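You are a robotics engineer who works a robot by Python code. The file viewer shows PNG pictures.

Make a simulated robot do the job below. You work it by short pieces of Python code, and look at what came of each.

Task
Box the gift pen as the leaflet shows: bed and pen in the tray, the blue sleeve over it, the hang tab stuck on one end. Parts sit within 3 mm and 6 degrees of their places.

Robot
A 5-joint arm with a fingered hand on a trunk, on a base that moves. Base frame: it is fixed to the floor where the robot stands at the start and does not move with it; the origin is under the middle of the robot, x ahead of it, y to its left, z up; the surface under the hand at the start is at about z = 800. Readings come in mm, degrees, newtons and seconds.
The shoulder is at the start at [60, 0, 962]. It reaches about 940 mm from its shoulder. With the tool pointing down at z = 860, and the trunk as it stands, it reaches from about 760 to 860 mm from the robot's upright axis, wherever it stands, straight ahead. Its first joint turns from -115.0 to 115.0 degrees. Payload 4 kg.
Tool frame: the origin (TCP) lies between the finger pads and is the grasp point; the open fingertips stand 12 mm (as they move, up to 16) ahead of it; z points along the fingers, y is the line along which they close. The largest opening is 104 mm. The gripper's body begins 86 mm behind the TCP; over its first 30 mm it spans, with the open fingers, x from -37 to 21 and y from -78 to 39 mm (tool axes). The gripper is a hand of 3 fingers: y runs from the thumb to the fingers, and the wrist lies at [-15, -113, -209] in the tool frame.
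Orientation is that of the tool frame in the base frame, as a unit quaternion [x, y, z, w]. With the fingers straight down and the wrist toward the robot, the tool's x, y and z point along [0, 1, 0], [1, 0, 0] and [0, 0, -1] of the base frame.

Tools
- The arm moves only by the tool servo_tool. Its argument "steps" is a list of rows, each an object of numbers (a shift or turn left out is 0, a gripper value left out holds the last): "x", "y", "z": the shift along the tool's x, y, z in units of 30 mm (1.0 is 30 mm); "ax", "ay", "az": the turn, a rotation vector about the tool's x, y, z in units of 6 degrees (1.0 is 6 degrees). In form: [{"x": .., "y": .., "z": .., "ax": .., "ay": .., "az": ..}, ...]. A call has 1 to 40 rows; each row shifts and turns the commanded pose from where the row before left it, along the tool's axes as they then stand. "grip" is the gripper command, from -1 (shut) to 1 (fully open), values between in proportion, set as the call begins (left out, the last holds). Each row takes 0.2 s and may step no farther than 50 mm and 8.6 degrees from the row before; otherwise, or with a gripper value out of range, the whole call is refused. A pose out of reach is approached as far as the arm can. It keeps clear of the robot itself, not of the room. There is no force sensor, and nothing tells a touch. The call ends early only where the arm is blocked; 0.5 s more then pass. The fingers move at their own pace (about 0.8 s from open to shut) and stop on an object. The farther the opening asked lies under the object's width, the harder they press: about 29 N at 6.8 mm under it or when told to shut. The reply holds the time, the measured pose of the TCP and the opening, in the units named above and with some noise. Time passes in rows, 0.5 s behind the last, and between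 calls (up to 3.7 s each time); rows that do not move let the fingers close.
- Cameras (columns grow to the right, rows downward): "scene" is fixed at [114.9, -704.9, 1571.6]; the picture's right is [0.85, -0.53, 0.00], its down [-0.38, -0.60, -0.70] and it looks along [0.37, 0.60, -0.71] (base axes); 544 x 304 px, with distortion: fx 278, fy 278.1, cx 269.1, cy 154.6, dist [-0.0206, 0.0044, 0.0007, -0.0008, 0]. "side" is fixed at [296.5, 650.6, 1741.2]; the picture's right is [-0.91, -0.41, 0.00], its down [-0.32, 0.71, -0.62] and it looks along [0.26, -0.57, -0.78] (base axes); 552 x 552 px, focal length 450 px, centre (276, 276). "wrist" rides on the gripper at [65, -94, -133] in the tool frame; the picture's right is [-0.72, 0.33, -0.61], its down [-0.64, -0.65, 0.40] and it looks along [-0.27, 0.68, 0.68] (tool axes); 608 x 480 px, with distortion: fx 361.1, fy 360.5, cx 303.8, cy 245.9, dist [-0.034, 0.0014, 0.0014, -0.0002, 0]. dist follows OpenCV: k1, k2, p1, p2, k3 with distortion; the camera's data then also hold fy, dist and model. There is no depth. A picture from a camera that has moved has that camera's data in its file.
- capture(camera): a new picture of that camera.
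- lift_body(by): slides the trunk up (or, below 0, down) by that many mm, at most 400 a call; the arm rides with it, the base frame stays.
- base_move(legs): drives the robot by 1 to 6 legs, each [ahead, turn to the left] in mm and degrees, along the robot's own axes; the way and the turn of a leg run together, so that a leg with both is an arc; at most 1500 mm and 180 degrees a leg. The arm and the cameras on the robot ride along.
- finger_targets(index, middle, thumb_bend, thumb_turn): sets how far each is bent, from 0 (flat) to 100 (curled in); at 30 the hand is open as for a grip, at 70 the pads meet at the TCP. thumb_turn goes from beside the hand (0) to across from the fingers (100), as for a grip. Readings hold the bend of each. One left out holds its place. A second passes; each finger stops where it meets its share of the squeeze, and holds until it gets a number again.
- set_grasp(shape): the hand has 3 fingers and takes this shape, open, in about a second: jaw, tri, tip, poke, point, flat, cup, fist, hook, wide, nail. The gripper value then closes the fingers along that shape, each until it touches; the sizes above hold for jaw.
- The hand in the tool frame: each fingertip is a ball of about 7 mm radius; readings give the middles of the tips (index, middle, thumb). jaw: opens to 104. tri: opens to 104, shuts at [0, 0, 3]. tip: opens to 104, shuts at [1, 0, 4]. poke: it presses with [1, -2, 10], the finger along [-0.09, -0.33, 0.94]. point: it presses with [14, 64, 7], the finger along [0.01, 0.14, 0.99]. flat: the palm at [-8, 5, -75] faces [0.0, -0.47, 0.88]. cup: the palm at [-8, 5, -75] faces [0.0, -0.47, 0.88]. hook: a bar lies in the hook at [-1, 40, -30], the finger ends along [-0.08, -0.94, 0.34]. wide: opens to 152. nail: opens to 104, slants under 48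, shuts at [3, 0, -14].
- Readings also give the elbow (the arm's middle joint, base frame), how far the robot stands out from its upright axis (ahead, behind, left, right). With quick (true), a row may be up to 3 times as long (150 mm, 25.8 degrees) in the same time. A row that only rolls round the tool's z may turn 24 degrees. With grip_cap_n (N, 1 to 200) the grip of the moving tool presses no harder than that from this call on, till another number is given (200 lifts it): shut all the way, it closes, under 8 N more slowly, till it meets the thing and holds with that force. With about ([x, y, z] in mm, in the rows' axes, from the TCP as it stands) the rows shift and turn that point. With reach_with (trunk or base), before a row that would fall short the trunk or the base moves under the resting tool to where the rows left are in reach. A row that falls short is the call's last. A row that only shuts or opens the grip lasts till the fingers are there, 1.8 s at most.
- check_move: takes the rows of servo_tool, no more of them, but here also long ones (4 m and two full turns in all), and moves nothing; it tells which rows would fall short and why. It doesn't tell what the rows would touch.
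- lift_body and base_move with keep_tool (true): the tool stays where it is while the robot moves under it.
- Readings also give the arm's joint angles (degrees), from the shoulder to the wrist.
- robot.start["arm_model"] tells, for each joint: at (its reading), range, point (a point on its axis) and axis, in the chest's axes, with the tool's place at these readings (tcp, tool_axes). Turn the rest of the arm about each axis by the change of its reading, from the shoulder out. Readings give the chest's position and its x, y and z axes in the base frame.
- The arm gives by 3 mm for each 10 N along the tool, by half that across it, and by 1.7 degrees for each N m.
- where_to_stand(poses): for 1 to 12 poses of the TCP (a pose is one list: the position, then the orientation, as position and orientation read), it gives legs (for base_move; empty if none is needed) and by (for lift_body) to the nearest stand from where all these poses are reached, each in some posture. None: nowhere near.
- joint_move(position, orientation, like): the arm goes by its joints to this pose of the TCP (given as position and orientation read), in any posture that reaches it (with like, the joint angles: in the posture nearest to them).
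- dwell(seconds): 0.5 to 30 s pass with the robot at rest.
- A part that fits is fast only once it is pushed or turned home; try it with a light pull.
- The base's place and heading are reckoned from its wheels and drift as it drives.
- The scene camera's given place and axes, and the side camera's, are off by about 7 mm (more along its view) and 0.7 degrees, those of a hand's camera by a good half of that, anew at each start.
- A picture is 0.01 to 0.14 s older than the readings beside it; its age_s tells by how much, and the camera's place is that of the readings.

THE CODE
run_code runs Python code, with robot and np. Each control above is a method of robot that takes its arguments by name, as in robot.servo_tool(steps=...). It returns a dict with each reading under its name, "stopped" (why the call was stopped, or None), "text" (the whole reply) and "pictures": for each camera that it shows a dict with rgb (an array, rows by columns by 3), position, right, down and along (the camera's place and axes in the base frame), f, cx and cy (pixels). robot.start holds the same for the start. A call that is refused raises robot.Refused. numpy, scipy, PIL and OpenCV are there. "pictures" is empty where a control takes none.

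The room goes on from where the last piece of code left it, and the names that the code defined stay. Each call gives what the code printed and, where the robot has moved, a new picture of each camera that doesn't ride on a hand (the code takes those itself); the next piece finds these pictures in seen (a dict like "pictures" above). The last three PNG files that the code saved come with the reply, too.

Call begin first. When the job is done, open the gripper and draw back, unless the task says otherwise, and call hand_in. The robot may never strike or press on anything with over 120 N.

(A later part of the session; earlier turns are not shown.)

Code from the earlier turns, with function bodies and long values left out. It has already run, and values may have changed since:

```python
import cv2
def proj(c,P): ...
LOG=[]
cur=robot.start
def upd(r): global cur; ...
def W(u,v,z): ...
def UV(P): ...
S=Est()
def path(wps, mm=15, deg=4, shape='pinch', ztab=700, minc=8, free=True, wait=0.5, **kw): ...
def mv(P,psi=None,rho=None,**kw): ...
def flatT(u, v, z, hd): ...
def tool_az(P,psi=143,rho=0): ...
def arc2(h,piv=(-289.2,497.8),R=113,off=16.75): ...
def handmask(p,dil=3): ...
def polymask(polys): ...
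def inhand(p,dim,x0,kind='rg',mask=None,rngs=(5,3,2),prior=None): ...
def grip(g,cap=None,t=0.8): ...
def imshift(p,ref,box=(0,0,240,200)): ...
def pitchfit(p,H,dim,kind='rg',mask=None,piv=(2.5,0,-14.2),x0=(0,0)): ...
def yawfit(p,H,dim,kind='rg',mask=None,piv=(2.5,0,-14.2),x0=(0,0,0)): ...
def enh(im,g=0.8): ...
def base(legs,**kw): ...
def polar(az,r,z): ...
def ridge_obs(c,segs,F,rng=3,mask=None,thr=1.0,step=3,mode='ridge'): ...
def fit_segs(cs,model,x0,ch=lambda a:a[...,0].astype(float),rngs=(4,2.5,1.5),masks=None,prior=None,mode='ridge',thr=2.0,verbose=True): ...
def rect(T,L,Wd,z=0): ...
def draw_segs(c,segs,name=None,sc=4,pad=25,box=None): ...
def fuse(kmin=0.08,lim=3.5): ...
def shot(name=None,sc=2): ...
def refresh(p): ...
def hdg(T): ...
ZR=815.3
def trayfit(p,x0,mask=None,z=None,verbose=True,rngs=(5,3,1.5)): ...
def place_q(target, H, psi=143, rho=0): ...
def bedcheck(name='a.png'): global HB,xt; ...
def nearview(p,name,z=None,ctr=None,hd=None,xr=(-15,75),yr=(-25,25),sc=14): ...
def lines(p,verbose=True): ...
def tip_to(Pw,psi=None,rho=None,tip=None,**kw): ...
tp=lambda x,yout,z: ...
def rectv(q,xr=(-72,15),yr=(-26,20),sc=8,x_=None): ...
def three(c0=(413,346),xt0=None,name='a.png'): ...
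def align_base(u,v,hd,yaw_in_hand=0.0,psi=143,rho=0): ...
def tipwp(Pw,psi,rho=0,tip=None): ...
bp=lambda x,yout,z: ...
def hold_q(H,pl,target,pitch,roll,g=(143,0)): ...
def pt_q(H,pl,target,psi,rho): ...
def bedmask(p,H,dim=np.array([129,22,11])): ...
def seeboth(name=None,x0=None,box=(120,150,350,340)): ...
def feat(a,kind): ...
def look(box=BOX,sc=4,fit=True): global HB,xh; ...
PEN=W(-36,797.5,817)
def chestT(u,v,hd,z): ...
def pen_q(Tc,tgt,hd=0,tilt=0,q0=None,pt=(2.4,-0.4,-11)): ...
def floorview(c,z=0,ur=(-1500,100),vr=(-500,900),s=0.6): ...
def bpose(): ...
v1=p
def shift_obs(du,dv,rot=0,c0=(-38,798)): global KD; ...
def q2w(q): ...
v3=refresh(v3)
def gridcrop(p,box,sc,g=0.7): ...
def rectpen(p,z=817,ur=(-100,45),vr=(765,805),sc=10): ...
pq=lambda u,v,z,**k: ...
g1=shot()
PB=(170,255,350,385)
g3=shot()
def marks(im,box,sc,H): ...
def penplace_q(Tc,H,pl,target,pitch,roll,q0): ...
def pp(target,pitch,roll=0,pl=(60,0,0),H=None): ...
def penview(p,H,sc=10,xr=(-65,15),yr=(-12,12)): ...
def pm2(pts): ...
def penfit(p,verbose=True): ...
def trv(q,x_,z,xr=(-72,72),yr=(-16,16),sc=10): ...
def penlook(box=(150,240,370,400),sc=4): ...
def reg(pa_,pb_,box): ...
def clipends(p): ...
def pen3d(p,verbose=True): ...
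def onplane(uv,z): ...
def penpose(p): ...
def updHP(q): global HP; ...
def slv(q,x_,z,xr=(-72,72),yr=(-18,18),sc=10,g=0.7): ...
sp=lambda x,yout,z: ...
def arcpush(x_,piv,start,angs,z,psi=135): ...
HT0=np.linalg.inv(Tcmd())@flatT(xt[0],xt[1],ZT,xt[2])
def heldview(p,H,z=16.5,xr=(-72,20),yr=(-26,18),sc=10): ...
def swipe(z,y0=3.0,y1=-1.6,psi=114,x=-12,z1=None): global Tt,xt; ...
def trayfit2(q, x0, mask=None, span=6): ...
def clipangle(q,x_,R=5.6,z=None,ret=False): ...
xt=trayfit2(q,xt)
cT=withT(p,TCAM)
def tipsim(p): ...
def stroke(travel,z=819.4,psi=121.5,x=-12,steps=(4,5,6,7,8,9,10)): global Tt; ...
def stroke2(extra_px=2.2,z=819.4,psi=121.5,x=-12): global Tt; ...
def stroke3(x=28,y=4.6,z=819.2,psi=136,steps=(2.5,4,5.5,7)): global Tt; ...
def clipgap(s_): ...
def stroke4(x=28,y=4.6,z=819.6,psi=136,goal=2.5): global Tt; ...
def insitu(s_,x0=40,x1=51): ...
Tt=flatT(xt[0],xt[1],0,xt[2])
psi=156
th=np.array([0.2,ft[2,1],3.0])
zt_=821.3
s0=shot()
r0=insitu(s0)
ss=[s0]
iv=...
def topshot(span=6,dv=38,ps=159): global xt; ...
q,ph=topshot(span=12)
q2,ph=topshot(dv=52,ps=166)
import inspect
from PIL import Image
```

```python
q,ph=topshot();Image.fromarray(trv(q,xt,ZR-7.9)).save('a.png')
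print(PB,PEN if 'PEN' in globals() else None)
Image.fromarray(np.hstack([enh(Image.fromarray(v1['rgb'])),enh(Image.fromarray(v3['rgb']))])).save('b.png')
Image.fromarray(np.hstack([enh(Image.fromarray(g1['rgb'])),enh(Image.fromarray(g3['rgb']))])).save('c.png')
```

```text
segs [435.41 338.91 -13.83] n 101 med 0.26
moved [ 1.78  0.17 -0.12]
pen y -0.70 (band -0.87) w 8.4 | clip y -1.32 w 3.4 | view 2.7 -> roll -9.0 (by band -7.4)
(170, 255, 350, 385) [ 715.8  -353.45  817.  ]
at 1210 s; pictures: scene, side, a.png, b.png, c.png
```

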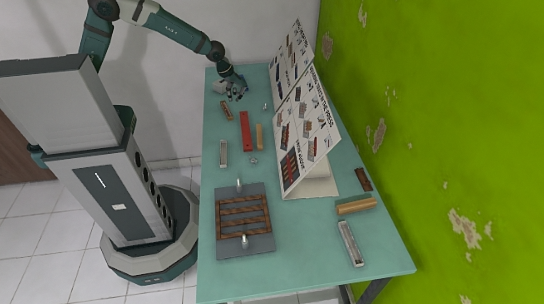

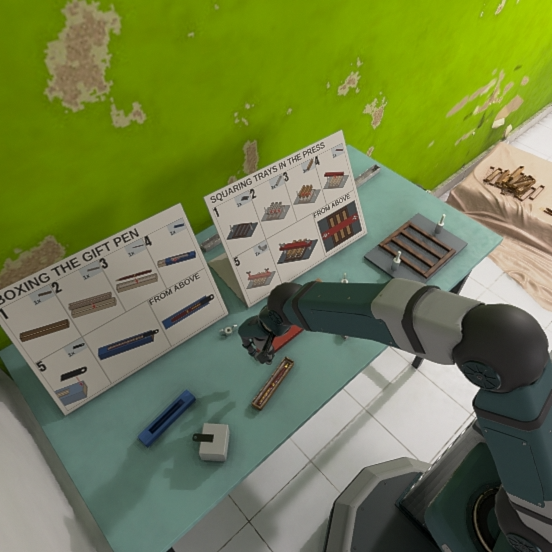

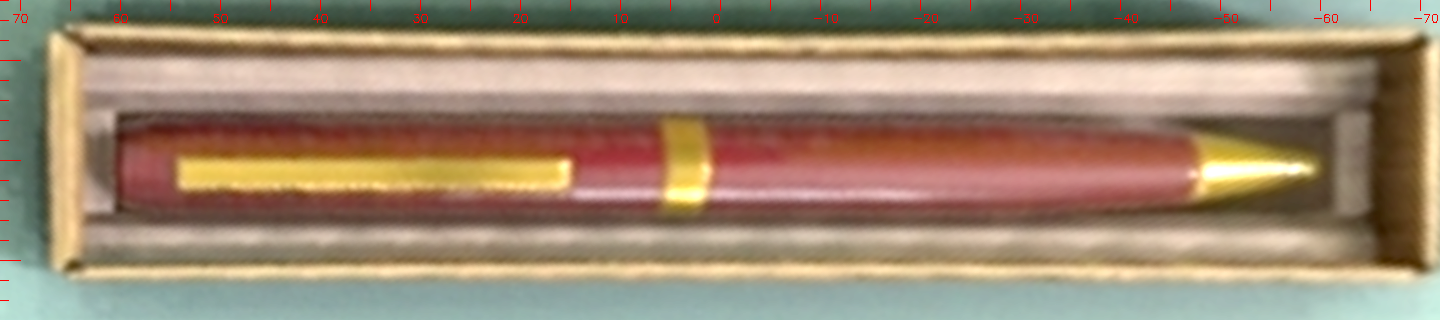

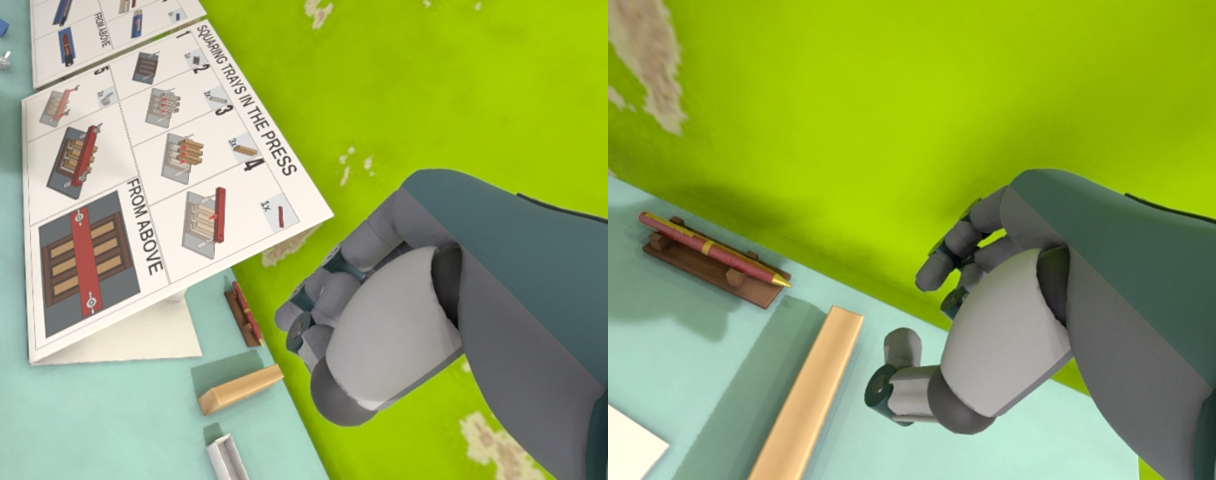

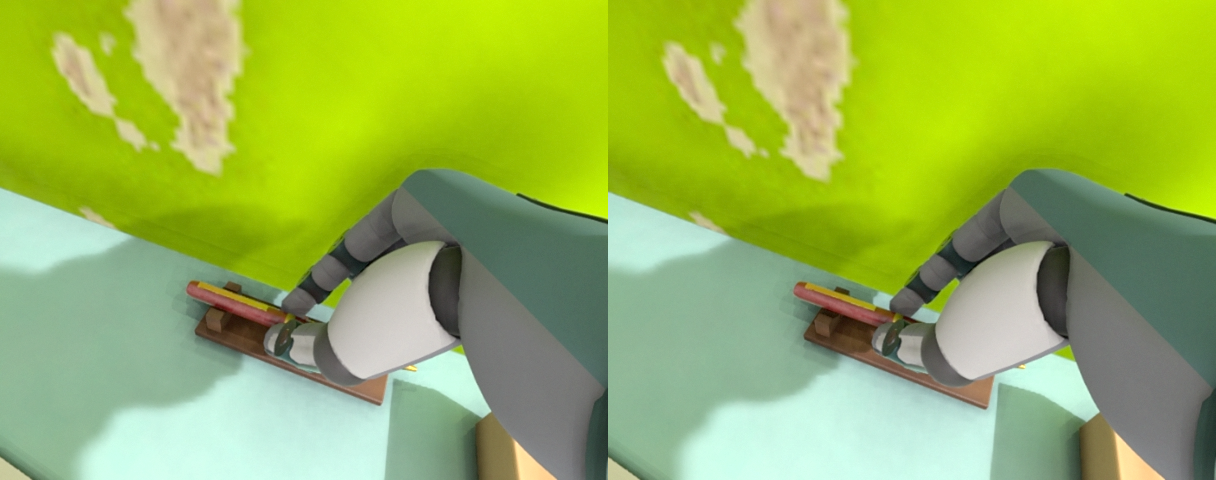

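```python
for l in LOG[-45:]:
    if l.get('shape')=='fingers': print(l['t'],l['bend'],l['fingertips'][0],l['fingertips'][2],l['finger_gap'],np.round(UV(np.array(l['position'])),1))
```

```text
1158.3 [68.0, 100.0, 65.0, 100.0] [6.2, 11.4, 2.7] [0.1, -13.2, 2.9] 10.7 [430.3 382.6 865.8]
1159.9 [68.0, 100.0, 65.0, 100.0] [6.2, 11.4, 2.7] [0.1, -13.2, 2.9] 10.7 [452.3 328.1 839.6]
1160.4 [68.0, 100.0, 65.0, 100.0] [6.2, 11.4, 2.7] [0.1, -13.2, 2.9] 10.7 [452.3 327.8 839.5]
1162.0 [68.0, 100.0, 65.0, 100.0] [6.2, 11.4, 2.7] [0.1, -13.2, 2.9] 10.7 [454.3 328.9 827.1]
1163.4 [68.0, 100.0, 65.0, 100.0] [6.2, 11.4, 2.7] [0.1, -13.2, 2.9] 10.7 [454.6 329.4 822.1]
1163.9 [68.0, 100.0, 65.0, 100.0] [6.2, 11.4, 2.7] [0.1, -13.2, 2.9] 10.3 [454.7 329.2 822.1]
1165.2 [67.0, 100.0, 67.0, 100.0] [6.5, 10.4, 3.9] [0.9, -11.3, 2.5] 7.1 [454.8 329.3 822.4]
1166.3 [68.0, 100.0, 68.0, 100.0] [6.3, 9.1, 3.8] [-0.2, -10.6, 2.6] 6.0 [454.8 329.2 822.6]
1167.6 [67.0, 100.0, 71.0, 100.0] [6.4, 10.0, 5.8] [0.0, -7.1, 3.2] 2.6 [454.9 329.4 823. ]
1168.4 [67.0, 100.0, 72.0, 100.0] [6.4, 10.0, 5.8] [0.9, -3.6, 1.8] 0.0 [454.7 327.9 824.5]
1169.5 [69.0, 100.0, 72.0, 100.0] [6.1, 8.0, 4.5] [0.7, -5.1, 2.7] 0.0 [454.6 328.2 824.3]
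1170.8 [68.0, 100.0, 67.0, 100.0] [6.1, 8.0, 4.5] [1.8, -9.6, 2.0] 3.9 [454.7 328.2 824.4]
1175.7 [68.0, 100.0, 61.0, 100.0] [5.1, 8.7, 4.4] [0.5, -22.0, 3.4] 15.7 [454.1 330.3 855.1]
1177.0 [66.0, 100.0, 61.0, 100.0] [6.0, 11.2, 5.9] [0.5, -22.0, 3.4] 18.2 [454.1 330.5 855.1]
1178.1 [65.0, 100.0, 67.0, 100.0] [7.6, 11.9, 4.8] [0.6, -13.0, 3.5] 11.7 [454.1 330.5 855. ]
1179.4 [65.0, 100.0, 67.0, 100.0] [7.6, 11.9, 4.8] [0.5, -13.0, 2.9] 11.3 [428.8 379.6 866.5]
1179.9 [65.0, 100.0, 67.0, 100.0] [7.6, 11.9, 4.8] [0.5, -13.0, 2.9] 11.3 [428.7 379.6 866.5]
1181.2 [63.0, 100.0, 66.0, 100.0] [6.2, 14.7, 3.7] [-0.1, -14.7, 3.1] 15.9 [428.7 379.6 866.5]
1182.1 [64.0, 100.0, 67.0, 100.0] [6.7, 13.7, 3.9] [-0.6, -13.4, 4.1] 12.6 [428.7 379.5 866.5]
1183.6 [64.0, 100.0, 67.0, 100.0] [6.7, 13.7, 3.9] [-0.6, -13.4, 4.1] 12.6 [428.7 379.5 866.5]
1184.7 [64.0, 100.0, 67.0, 100.0] [6.7, 13.7, 3.9] [-0.6, -13.4, 4.1] 12.6 [446.2 353.8 849.6]
1185.2 [64.0, 100.0, 67.0, 100.0] [6.7, 13.7, 3.9] [-0.6, -13.4, 4.1] 12.6 [446.  354.2 849.7]
1186.2 [64.0, 100.0, 67.0, 100.0] [6.7, 13.7, 3.9] [-0.6, -13.4, 4.1] 12.6 [446.  354.3 849.6]
1187.7 [64.0, 100.0, 67.0, 100.0] [6.7, 13.7, 3.9] [-0.6, -13.4, 4.1] 12.6 [459.4 351.7 827.4]
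1188.2 [64.0, 100.0, 67.0, 100.0] [6.7, 13.7, 3.9] [-0.6, -13.4, 4.1] 12.6 [459.5 351.7 827.6]
1189.5 [68.0, 100.0, 67.0, 100.0] [6.4, 9.6, 3.9] [-0.1, -12.9, 3.2] 9.2 [459.5 351.7 827.6]
1190.5 [68.0, 100.0, 67.0, 100.0] [6.0, 9.1, 3.5] [-0.1, -12.9, 3.2] 8.7 [457.9 350.3 823.4]
1191.4 [68.0, 100.0, 67.0, 100.0] [6.0, 9.1, 3.5] [-0.6, -12.8, 3.6] 9.1 [459.  350.5 822.9]
1192.0 [68.0, 100.0, 67.0, 100.0] [6.0, 9.1, 3.5] [-0.6, -12.8, 3.6] 8.8 [459.  350.4 822.9]
1193.3 [68.0, 100.0, 67.0, 100.0] [6.0, 9.1, 3.5] [-0.6, -12.8, 3.6] 7.9 [459.  350.5 823. ]
1194.4 [68.0, 100.0, 67.0, 100.0] [6.0, 9.1, 3.5] [0.4, -13.3, 3.1] 8.6 [459.  350.5 822.9]
1195.9 [70.0, 100.0, 66.0, 100.0] [5.5, 6.9, 3.9] [0.1, -13.2, 3.6] 6.0 [459.  350.4 822.8]
1197.0 [70.0, 100.0, 66.0, 100.0] [5.5, 6.9, 3.9] [0.1, -13.2, 3.6] 6.0 [459.  350.4 822.8]
1197.9 [71.0, 100.0, 66.0, 100.0] [6.3, 5.7, 2.9] [0.1, -13.2, 3.6] 4.6 [459.  350.5 822.8]
1198.8 [72.0, 100.0, 66.0, 100.0] [5.1, 2.2, 1.1] [0.1, -13.2, 3.6] 1.5 [459.  350.5 822.8]
1199.7 [72.0, 100.0, 66.0, 100.0] [5.1, 2.2, 1.1] [0.1, -13.2, 3.6] 1.4 [459.  350.5 822.8]
1200.6 [73.0, 100.0, 66.0, 100.0] [5.8, -0.1, 0.6] [0.1, -13.2, 3.6] 0.0 [459.  350.5 822.8]
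1201.9 [71.0, 100.0, 66.0, 100.0] [5.2, 7.1, 2.3] [0.1, -13.2, 3.6] 6.1 [459.  350.4 822.8]
1206.1 [63.0, 100.0, 65.0, 100.0] [4.9, 16.6, 3.7] [0.1, -13.2, 3.6] 14.9 [459.7 351.6 849.9]
1207.3 [63.0, 100.0, 65.0, 100.0] [4.9, 16.6, 3.7] [0.1, -13.2, 3.6] 14.9 [431.7 383.2 867.2]
1207.8 [63.0, 100.0, 65.0, 100.0] [4.9, 16.6, 3.7] [0.1, -13.2, 3.6] 14.9 [431.3 383.4 867. ]
1208.7 [63.0, 100.0, 65.0, 100.0] [4.9, 16.6, 3.7] [0.1, -13.2, 3.6] 14.9 [429.2 392.5 867.8]
1209.2 [63.0, 100.0, 65.0, 100.0] [4.9, 16.6, 3.7] [0.1, -13.2, 3.6] 14.9 [429.2 392.3 867.6]
1210.0 [63.0, 100.0, 65.0, 100.0] [4.9, 16.6, 3.7] [0.1, -13.2, 3.6] 14.9 [426.9 377.8 865.7]
1210.5 [63.0, 100.0, 65.0, 100.0] [4.9, 16.6, 3.7] [0.1, -13.2, 3.6] 14.9 [427.  377.8 865.9]
at 1210 s; pictures: none, as the robot has not moved
```

```python
def stroke5(x=24,y=-4.2,z=820.5,psi=156,idx=(66.5,67.5,68.5,69.5),nl=5,goal=13):
    global Tt
    Tt=flatT(xt[0],xt[1],0,xt[2]);th=np.array([0.1,-13.2,3.3])
    tip_to(tp(x,y,838),psi,0,tip=th,shape='poke',deg=4,wait=0)
    path([tipwp(tp(x,y,z+4),psi,0,th)],mm=2.5,shape='poke');s00=shot();r00=insitu(s00);print('above',r00)
    path([tipwp(tp(x,y,z+1.5),psi,0,th),tipwp(tp(x,y,z),psi,0,th)],mm=0.8,shape='poke',free=False);s0=shot();ss=[s00,s0];print('down',insitu(s0),cur['fingertips'][::2],S.e.round(2))
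    done=False
    for i_ in idx:
        upd(robot.finger_targets(index=i_));s1=shot();ss.append(s1);r_=insitu(s1);print(i_,cur['fingertips'][::2],cur['finger_gap'],r_)
        if r_[2]-r00[2]>goal: done=True;break
    for k in range(1,nl+1):
        if done: break
        z+=0.25;path([tipwp(tp(x,y,z),psi,0,th)],mm=1,shape='poke',free=False,wait=0.5)
        s1=shot();ss.append(s1);r_=insitu(s1);print('lift',k,cur['fingertips'][::2],cur['finger_gap'],r_)
        if r_[2]-r00[2]>goal: done=True
    upd(robot.finger_targets(index=62))
    path([tipwp(tp(x,y,z+4),psi,0,th),tipwp(tp(x,y,z+15),psi,0,th),tipwp(tp(x,y,852),psi,0,th)],mm=1.5,shape='poke',wait=0)
    Image.fromarray(np.vstack([trv(s_,xt,ZR-2,xr=(-72,0),yr=(-14,14)) for s_ in (ss[0],ss[1],ss[min(len(ss)-1,1+len(idx))],ss[-1])])).save('b.png')
    q,ph=topshot();Image.fromarray(trv(q,xt,ZR-7.9)).save('a.png');return q,ph,ss
xt[0]=434.0
q,ph,ss=stroke5()
```

```text
above (np.float64(-4.78), np.float64(1.32), np.float64(-3.2))
down (np.float64(-5.59), np.float64(0.46), np.float64(-3.9)) [[4.9, 16.6, 3.7], [0.1, -13.2, 3.6]] [-0.06 -0.7   0.13]
66.5 [[5.3, 13.5, 3.8], [0.1, -13.2, 3.6]] 11.7 (np.float64(-5.61), np.float64(0.43), np.float64(-4.0))
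67.5 [[5.7, 12.1, 4.4], [0.1, -13.2, 3.6]] 10.5 (np.float64(-5.66), np.float64(0.37), np.float64(-4.1))
68.5 [[6.0, 10.0, 4.8], [0.1, -13.2, 3.6]] 9.0 (np.float64(-3.11), np.float64(-0.13), np.float64(-35.4))
69.5 [[5.5, 8.5, 5.0], [-0.3, -13.4, 2.7]] 8.9 (np.float64(-6.41), np.float64(-0.79), np.float64(-7.8))
lift 1 [[5.8, 10.1, 4.6], [-0.5, -11.7, 2.9]] 8.3 (np.float64(-3.67), np.float64(-0.2), np.float64(-30.2))
lift 2 [[6.0, 8.8, 4.2], [0.2, -14.0, 2.9]] 8.8 (np.float64(-8.41), np.float64(-2.28), np.float64(-1.8))
lift 3 [[5.9, 7.8, 3.2], [0.7, -14.1, 3.3]] 7.4 (np.float64(-7.28), np.float64(-1.72), np.float64(-8.0))
lift 4 [[5.9, 7.8, 3.2], [0.7, -14.1, 3.3]] 7.4 (np.float64(-7.23), np.float64(-1.7), np.float64(-8.3))
lift 5 [[5.9, 7.8, 3.2], [0.7, -14.1, 3.3]] 7.4 (np.float64(-7.18), np.float64(-1.62), np.float64(-8.0))
segs [434.35 337.93 -15.23] n 99 med 0.26
moved [ 0.35 -0.98 -1.4 ]
pen y -0.62 (band -0.72) w 8.5 | clip y -1.47 w 3.2 | view 2.0 -> roll -10.7 (by band -9.8)
at 1233 s; pictures: scene, side, b.png, a.png
```

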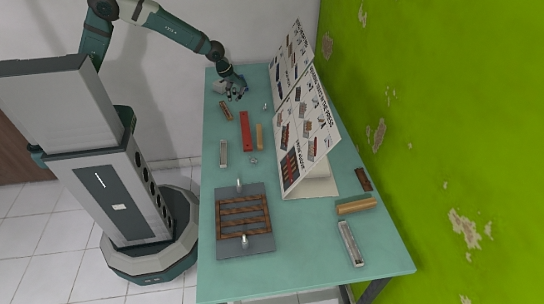

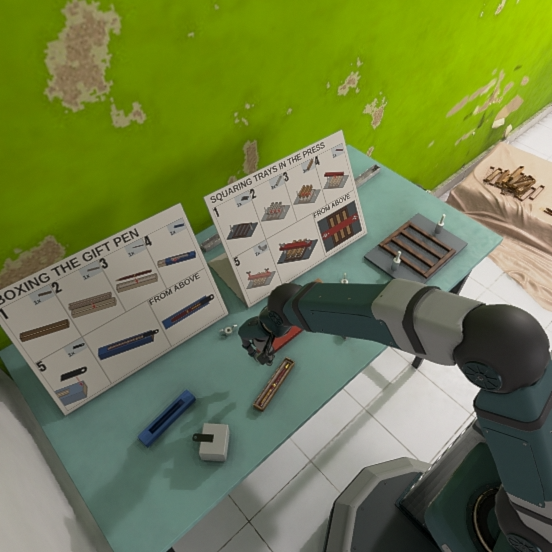

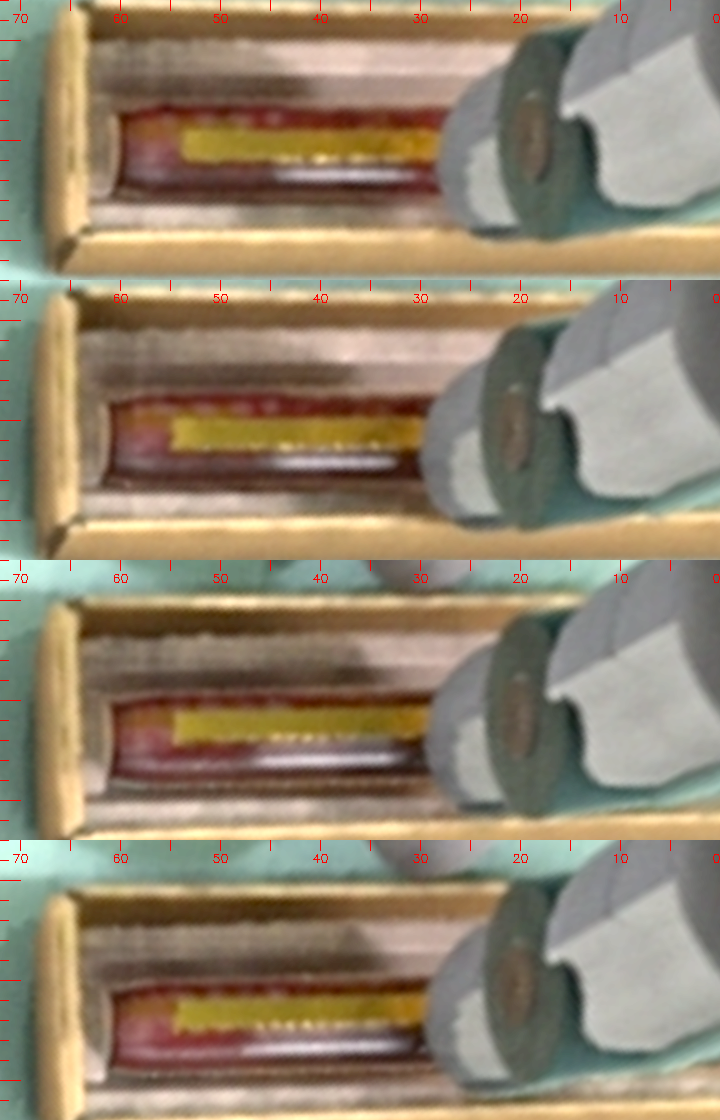

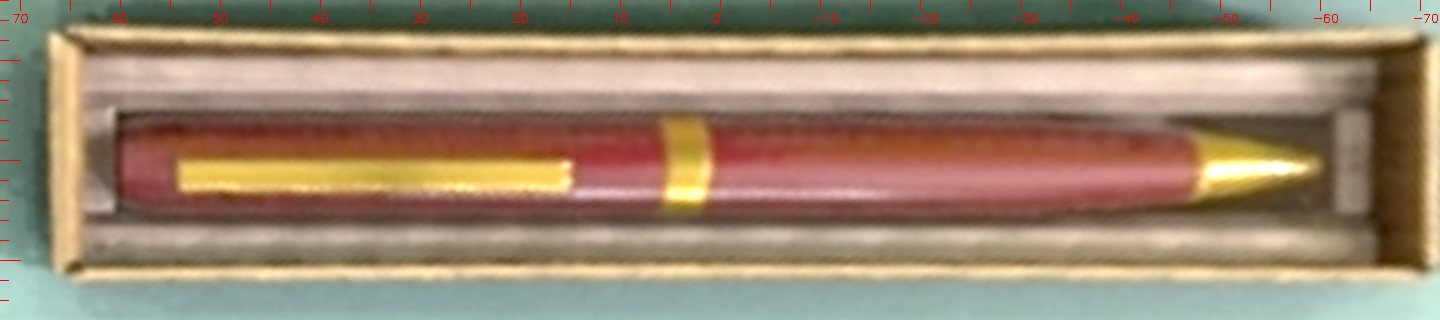

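```python
print([clipgap(s_) for s_ in ss])
def stroke5(x=24,y=-4.2,z=820.0,psi=156,idx=(67,68,69,69.7,70.4),nl=6,goal=2.2):
    global Tt
    Tt=flatT(xt[0],xt[1],0,xt[2]);th=np.array([0.1,-13.2,3.3])
    tip_to(tp(x,y,838),psi,0,tip=th,shape='poke',deg=4,wait=0)
    path([tipwp(tp(x,y,z+4),psi,0,th)],mm=2.5,shape='poke');s00=shot();r00=clipgap(s00);print('above',r00)
    path([tipwp(tp(x,y,z+1.5),psi,0,th),tipwp(tp(x,y,z),psi,0,th)],mm=0.8,shape='poke',free=False);s0=shot();ss=[s00,s0];print('down',clipgap(s0),cur['fingertips'][::2],S.e.round(2))
    done=False
    for i_ in idx:
        upd(robot.finger_targets(index=i_));s1=shot();ss.append(s1);r_=clipgap(s1);print(i_,cur['fingertips'][::2],cur['finger_gap'],r_)
        if r_-r00>goal: done=True;break
    for k in range(1,nl+1):
        if done: break
        z+=0.25;path([tipwp(tp(x,y,z),psi,0,th)],mm=1,shape='poke',free=False,wait=0.5)
        s1=shot();ss.append(s1);r_=clipgap(s1);print('lift',k,cur['fingertips'][::2],cur['finger_gap'],r_)
        if r_-r00>goal: done=True
    upd(robot.finger_targets(index=62))
    path([tipwp(tp(x,y,z+4),psi,0,th),tipwp(tp(x,y,z+15),psi,0,th),tipwp(tp(x,y,852),psi,0,th)],mm=1.5,shape='poke',wait=0)
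    Image.fromarray(np.vstack([trv(s_,xt,ZR-2,xr=(-72,0),yr=(-16,14)) for s_ in (ss[0],ss[1],ss[min(len(ss)-1,1+len(idx))],ss[-1])])).save('b.png')
    q,ph=topshot();Image.fromarray(trv(q,xt,ZR-7.9)).save('a.png');return q,ph,ss
q,ph,ss=stroke5()
```

```text
[np.float64(8.49), np.float64(8.47), np.float64(8.46), np.float64(8.49), np.float64(9.71), np.float64(7.48), np.float64(7.95), np.float64(8.73), np.float64(10.26), np.float64(10.24), np.float64(10.19)]
above 8.59
down 8.29 [[5.1, 16.9, 4.1], [-0.7, -13.8, 3.3]] [-0.26 -0.73  0.42]
67 [[5.5, 14.5, 4.7], [-0.7, -13.8, 3.3]] 13.2 8.73
68 [[5.6, 10.3, 4.3], [-0.7, -13.8, 3.3]] 10.2 8.18
69 [[6.4, 7.9, 4.2], [-1.1, -11.6, 3.1]] 6.7 7.78
69.7 [[6.4, 7.9, 4.2], [-0.5, -13.3, 3.0]] 7.5 6.72
70.4 [[6.4, 7.9, 4.2], [-0.4, -14.3, 2.8]] 8.1 8.85
lift 1 [[6.4, 7.9, 4.2], [0.0, -14.2, 3.7]] 7.0 6.41
lift 2 [[5.9, 8.4, 3.7], [-0.2, -11.8, 3.0]] 5.3 7.93
lift 3 [[5.9, 8.4, 3.7], [0.1, -14.4, 3.4]] 8.1 6.12
lift 4 [[5.9, 8.4, 3.7], [0.1, -14.4, 3.4]] 8.1 6.11
lift 5 [[5.9, 8.4, 3.7], [0.1, -14.1, 4.1]] 7.2 6.37
lift 6 [[5.9, 8.4, 3.7], [0.1, -14.1, 4.1]] 7.2 6.3
segs [432.6  336.05 -15.77] n 87 med 0.17
moved [-1.76 -1.88 -0.54]
pen y 0.12 (band 0.20) w 8.5 | clip y -0.70 w 3.3 | view 1.7 -> roll -10.2 (by band -11.4)
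at 1259 s; pictures: scene, side, b.png, a.png
```

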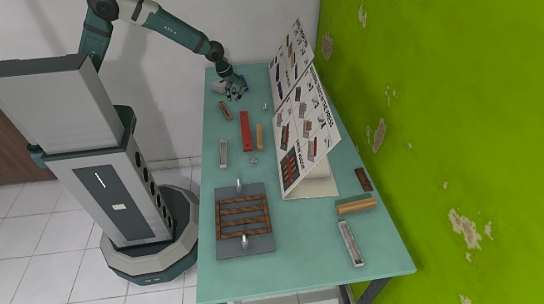

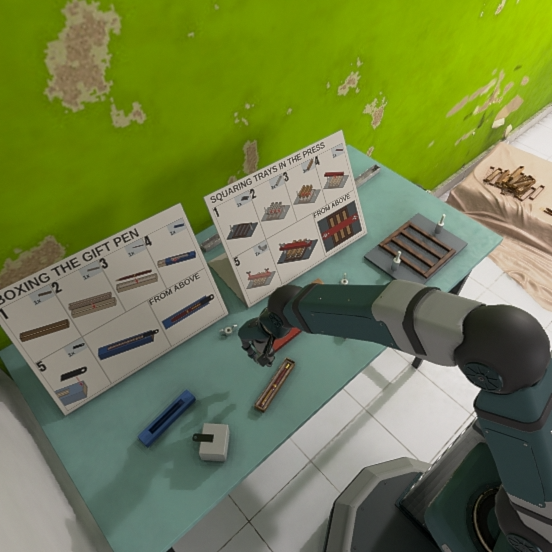

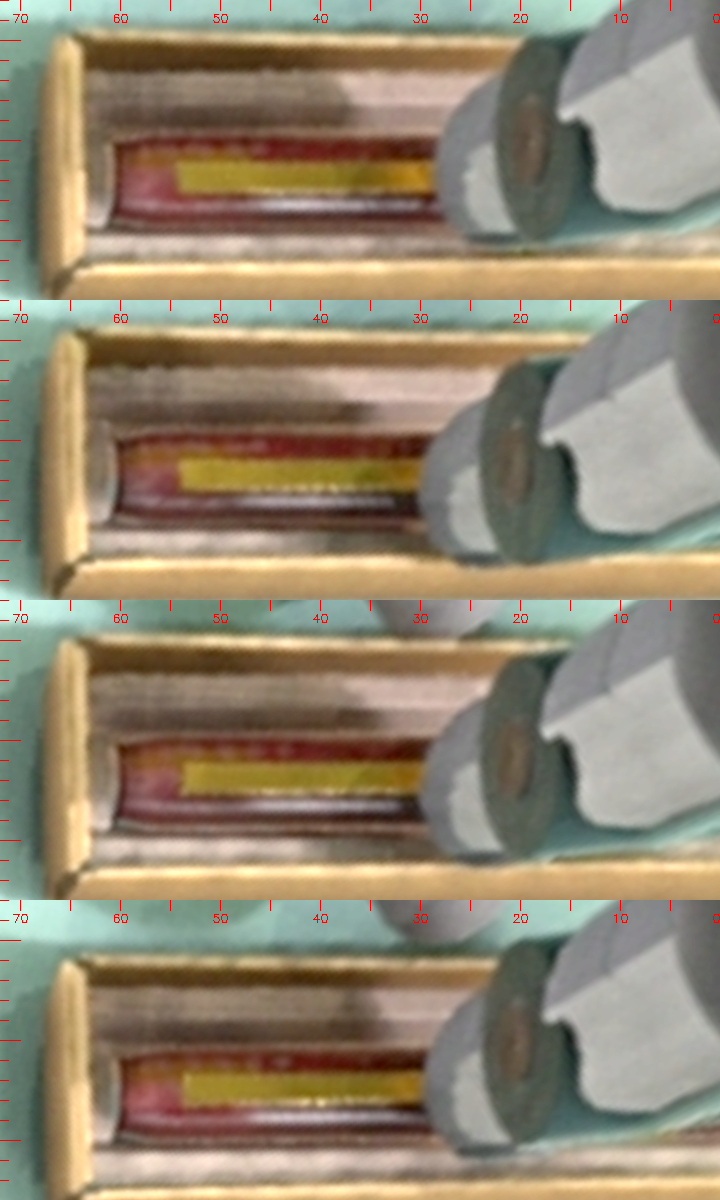

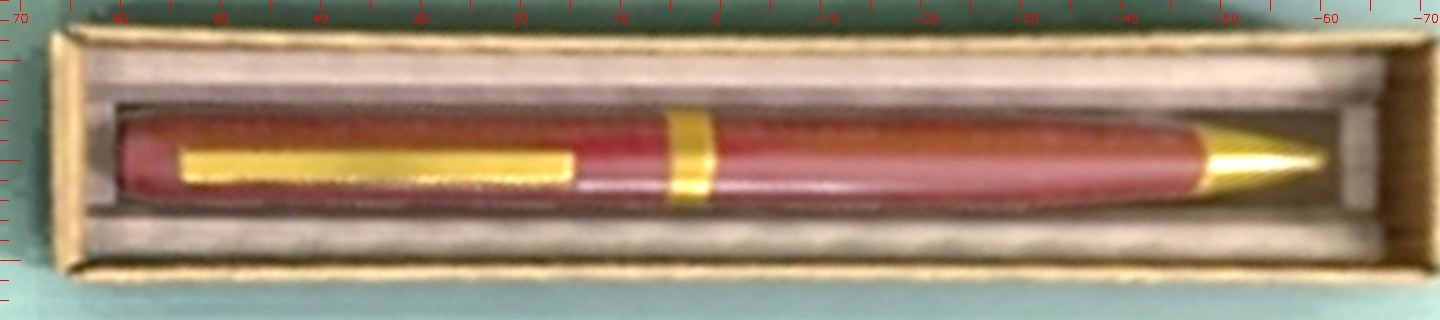

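```python
def stroke5(x=24,y=-4.0,z=820.2,psi=156,idx=(67,68.5,70,71.3),nl=7,gapmin=4.5):
    global Tt
    Tt=flatT(xt[0],xt[1],0,xt[2]);th=np.array([0.1,-13.2,3.3])
    tip_to(tp(x,y,838),psi,0,tip=th,shape='poke',deg=4,wait=0)
    path([tipwp(tp(x,y,z+4),psi,0,th)],mm=2.5,shape='poke');s00=shot();r00=clipgap(s00);print('above',r00)
    path([tipwp(tp(x,y,z+1.5),psi,0,th),tipwp(tp(x,y,z),psi,0,th)],mm=0.8,shape='poke',free=False);s0=shot();ss=[s00,s0];print('down',clipgap(s0),cur['fingertips'][::2],S.e.round(2))
    done=False
    for i_ in idx:
        upd(robot.finger_targets(index=i_));s1=shot();ss.append(s1);r_=clipgap(s1);print(i_,cur['fingertips'][::2],cur['finger_gap'],r_)
        if cur['finger_gap']<gapmin: done=True;break
    for k in range(1,nl+1):
        if done: break
        z+=0.25;path([tipwp(tp(x,y,z),psi,0,th)],mm=1,shape='poke',free=False,wait=0)
        upd(robot.finger_targets(index=idx[-1]+0.05*k))
        s1=shot();ss.append(s1);r_=clipgap(s1);print('lift',k,cur['fingertips'][::2],cur['finger_gap'],r_)
        if cur['finger_gap']<gapmin: done=True
    upd(robot.finger_targets(index=62))
    path([tipwp(tp(x,y,z+4),psi,0,th),tipwp(tp(x,y,z+15),psi,0,th),tipwp(tp(x,y,852),psi,0,th)],mm=1.5,shape='poke',wait=0)
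    ims=[trv(s_,xt,ZR-2,xr=(-72,-10),yr=(-18,14),sc=7) for s_ in ss]
    while len(ims)%3: ims.append(ims[0]*0)
    Image.fromarray(np.vstack([np.hstack(ims[i:i+3]) for i in range(0,len(ims),3)])).save('b.png')
    q,ph=topshot();Image.fromarray(trv(q,xt,ZR-7.9)).save('a.png');return q,ph,ss
q,ph,ss=stroke5()
```

```text
above 6.04
down 6.02 [[6.3, 17.2, 4.1], [-0.4, -14.0, 3.2]] [0.56 0.33 2.01]
67 [[5.5, 15.0, 4.3], [0.0, -12.7, 3.3]] 12.9 6.04
68.5 [[5.3, 10.5, 3.7], [0.0, -12.7, 3.3]] 9.1 6.07
70 [[6.5, 6.7, 3.7], [0.0, -12.7, 3.3]] 6.3 6.06
71.3 [[6.5, 6.7, 3.7], [0.0, -12.7, 3.3]] 5.7 6.07
lift 1 [[6.5, 6.7, 3.7], [0.0, -12.7, 3.3]] 5.7 6.11
lift 2 [[6.5, 6.7, 3.7], [0.0, -12.7, 3.3]] 5.7 6.11
lift 3 [[6.5, 6.7, 3.7], [0.0, -12.7, 3.3]] 5.7 6.41
lift 4 [[6.5, 6.7, 3.7], [0.0, -12.7, 3.3]] 5.7 6.37
lift 5 [[6.5, 6.7, 3.7], [0.0, -12.7, 3.3]] 5.7 6.19
lift 6 [[6.5, 6.7, 3.7], [0.0, -12.7, 3.3]] 5.7 6.16
lift 7 [[6.5, 6.7, 3.7], [0.0, -12.7, 3.3]] 5.7 6.16
segs [432.79 334.22 -17.37] n 87 med 0.18
moved [ 0.19 -1.82 -1.6 ]
pen y 0.10 (band 0.12) w 8.5 | clip y -0.66 w 3.2 | view 1.4 -> roll -9.1 (by band -9.6)
at 1286 s; pictures: scene, side, b.png, a.png
```

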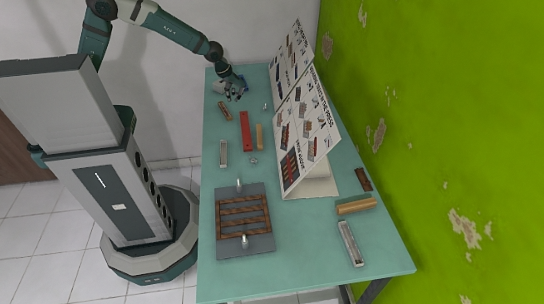

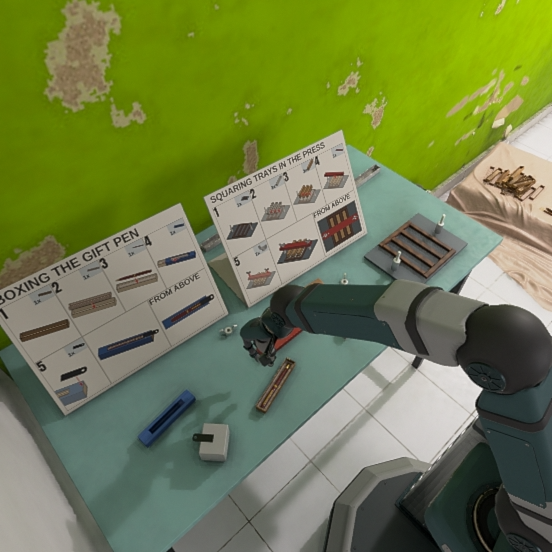

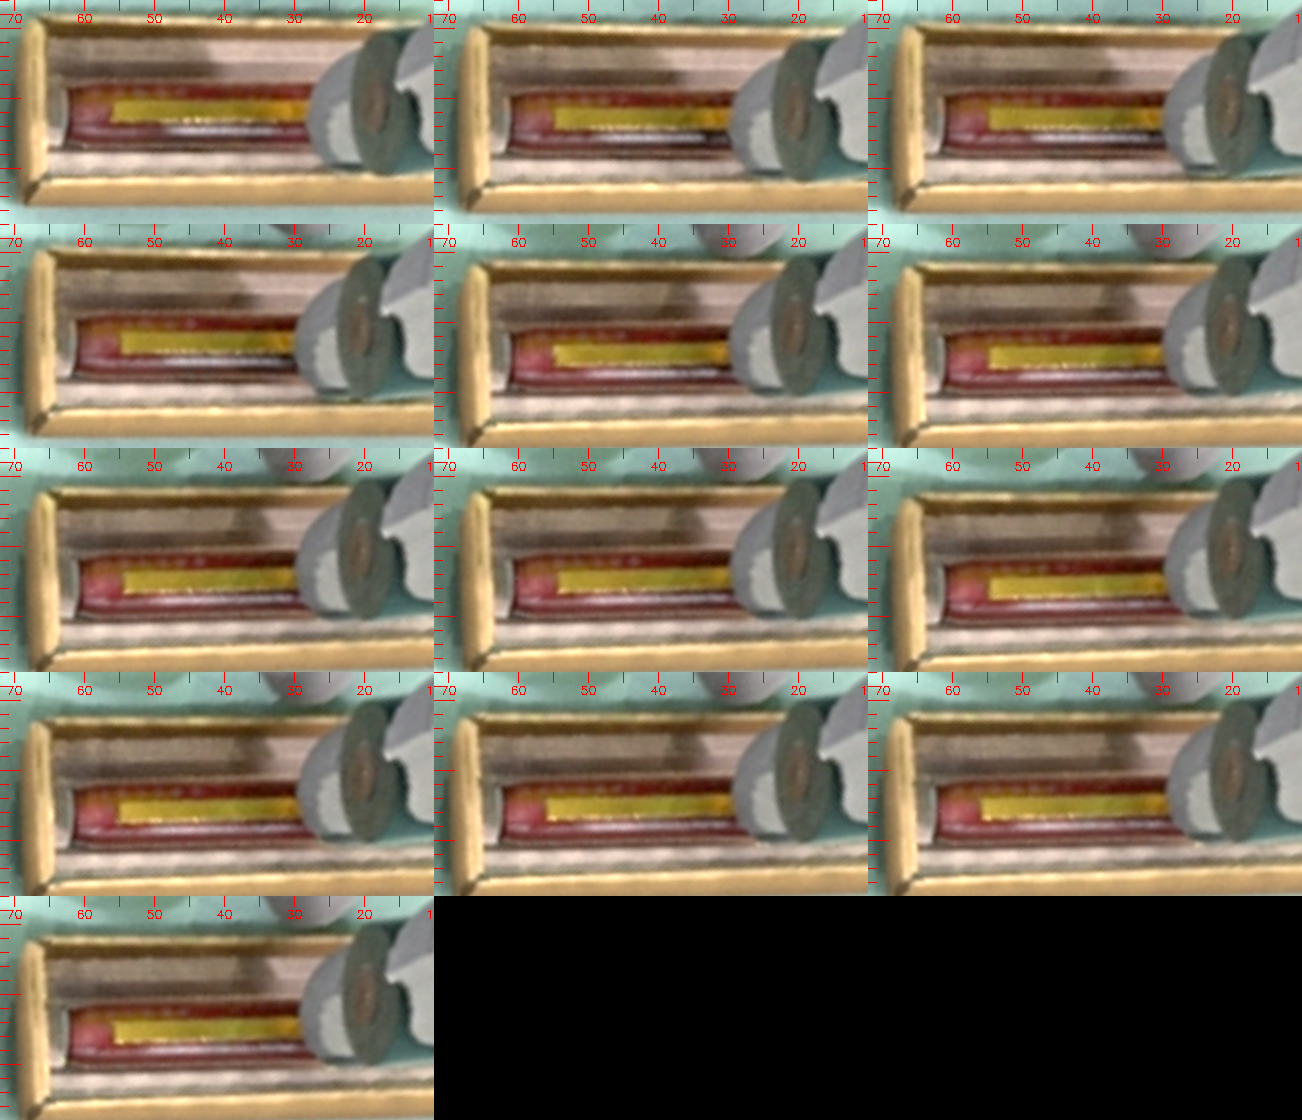

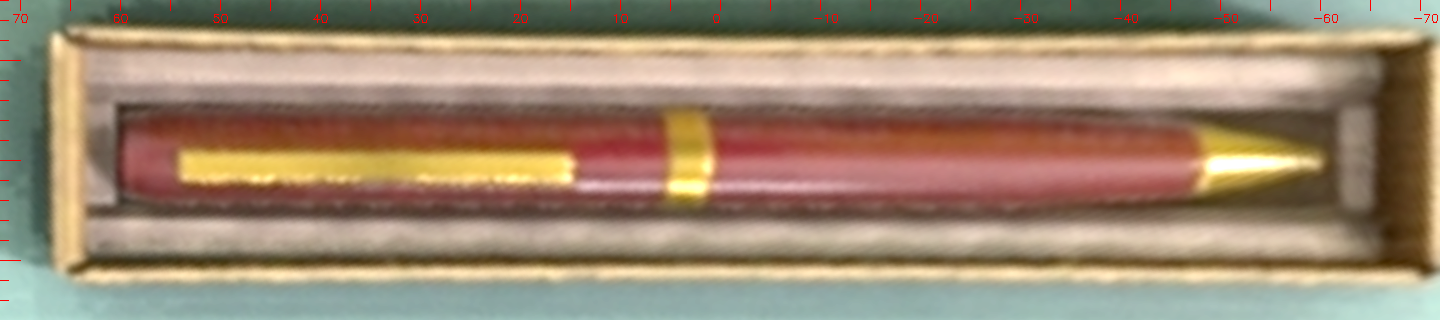

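```python
q,ph,ss=stroke5(z=818.9,y=-3.8,idx=(67,69,71,72.3),nl=9,gapmin=4.0)
```

```text
above 6.08
down 8.91 [[6.5, 16.9, 3.7], [0.1, -14.4, 3.1]] [-0.73  0.25  0.69]
67 [[5.7, 13.9, 4.4], [0.1, -14.4, 3.1]] 13.8 8.98
69 [[6.5, 10.6, 4.2], [-0.4, -13.1, 2.9]] 10.3 9.57
71 [[5.7, 8.6, 4.5], [-0.4, -13.1, 2.9]] 7.9 6.13
72.3 [[6.2, 7.5, 4.7], [-0.4, -13.1, 2.9]] 7.1 6.25
lift 1 [[6.4, 6.6, 3.2], [-1.2, -14.6, 2.8]] 6.7 10.0
lift 2 [[6.4, 6.6, 3.2], [0.4, -14.8, 3.5]] 5.9 10.67
lift 3 [[6.4, 6.6, 3.2], [0.4, -14.8, 3.5]] 6.2 9.98
lift 4 [[6.4, 6.6, 3.2], [0.4, -14.8, 3.5]] 6.3 9.97
lift 5 [[7.0, 3.0, 2.5], [-1.0, -15.5, 3.4]] 4.4 11.24
lift 6 [[4.6, 3.7, 2.8], [0.1, -15.0, 3.3]] 3.2 11.25
segs [430.35 330.18 -18.88] n 85 med 0.18
moved [-2.44 -4.04 -1.51]
pen y 0.43 (band 0.49) w 8.6 | clip y -0.54 w 3.2 | view 0.2 -> roll -10.1 (by band -11.5)
at 1313 s; pictures: scene, side, b.png, a.png
```

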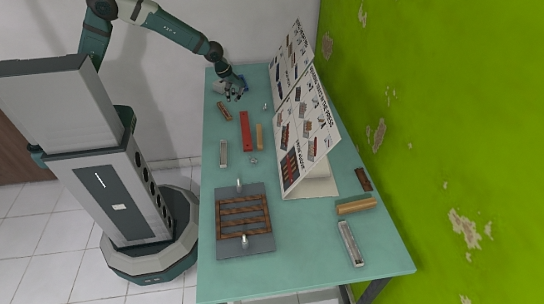

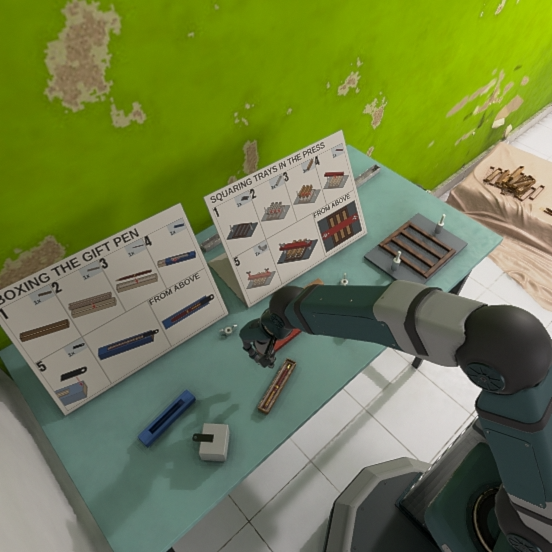

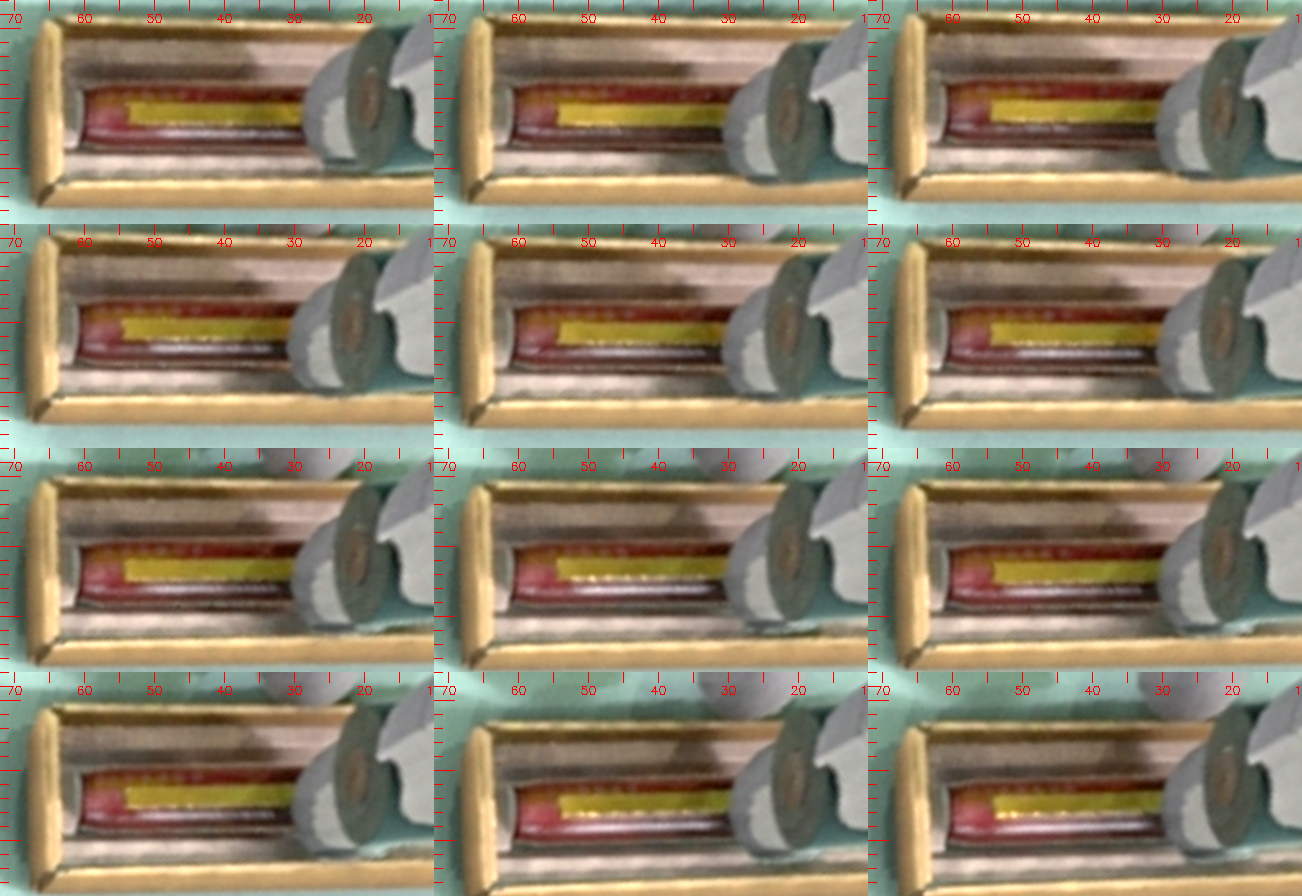

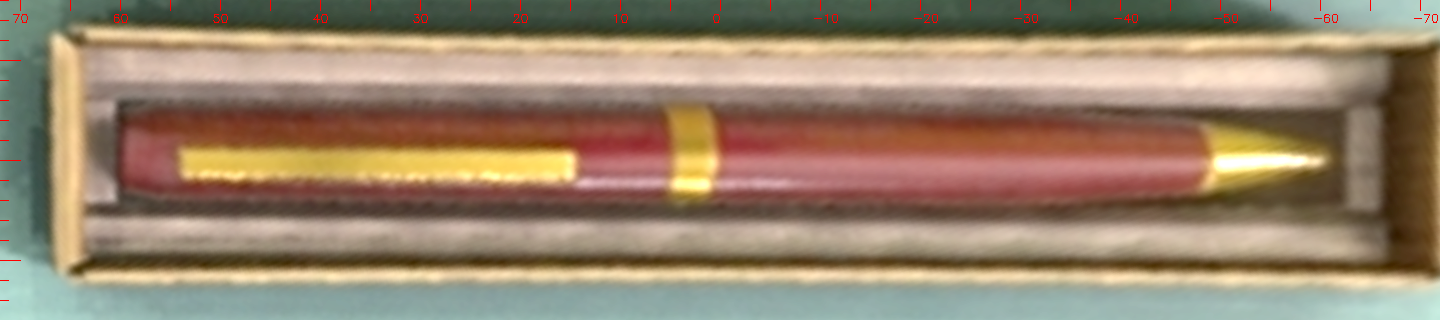

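```python
mv(W(440,345,880),150,0,shape='poke')
upd(robot.set_grasp(shape='flat'));print(cur['fingertips'])
upd(robot.set_grasp(shape='nail'));print(cur['fingertips'])
ims=[]
for g_ in(-0.4,-0.72,-1):
    grip(g_,cap=3,t=1.0);p=shot()
    im=gridcrop(p,(220,230,360,400),4,0.55)
    for pl in (cur['fingertips'][0],cur['fingertips'][2]):
        u=proj(cT,[pl])[0];rr_=7*361/np.linalg.norm(np.array(pl)-cT['position']);cv2.circle(im,(int((u[0]+.5-220)*4),int((u[1]+.5-230)*4)),int(rr_*4),(255,0,0),1)
    ims.append(im)
Image.fromarray(np.hstack(ims)).save('a.png')
```

```text
[[10.6, 94.5, -21.3], [-11.1, 99.6, -12.2], [45.5, 52.8, -45.1]]
[[0.4, 61.3, 0.4], [-9.9, -3.1, -45.4], [7.6, -52.8, 3.7]]
grip -0.4 gap 32.1 [[1.9, 23.1, -13.6], [-8.9, -3.6, -47.2], [1.2, -23.9, -15.0]] [70.0, 93.0, 50.0, 100.0]
grip -0.72 gap 15.3 [[3.0, 15.2, -14.1], [-8.8, -4.2, -47.4], [3.3, -15.0, -15.0]] [73.0, 93.0, 50.0, 100.0]
grip -1 gap 0.0 [[5.3, 4.5, -13.0], [-9.1, -4.1, -53.5], [3.7, -9.2, -14.2]] [76.0, 97.0, 50.0, 100.0]
at 1325 s; pictures: scene, side, a.png
```

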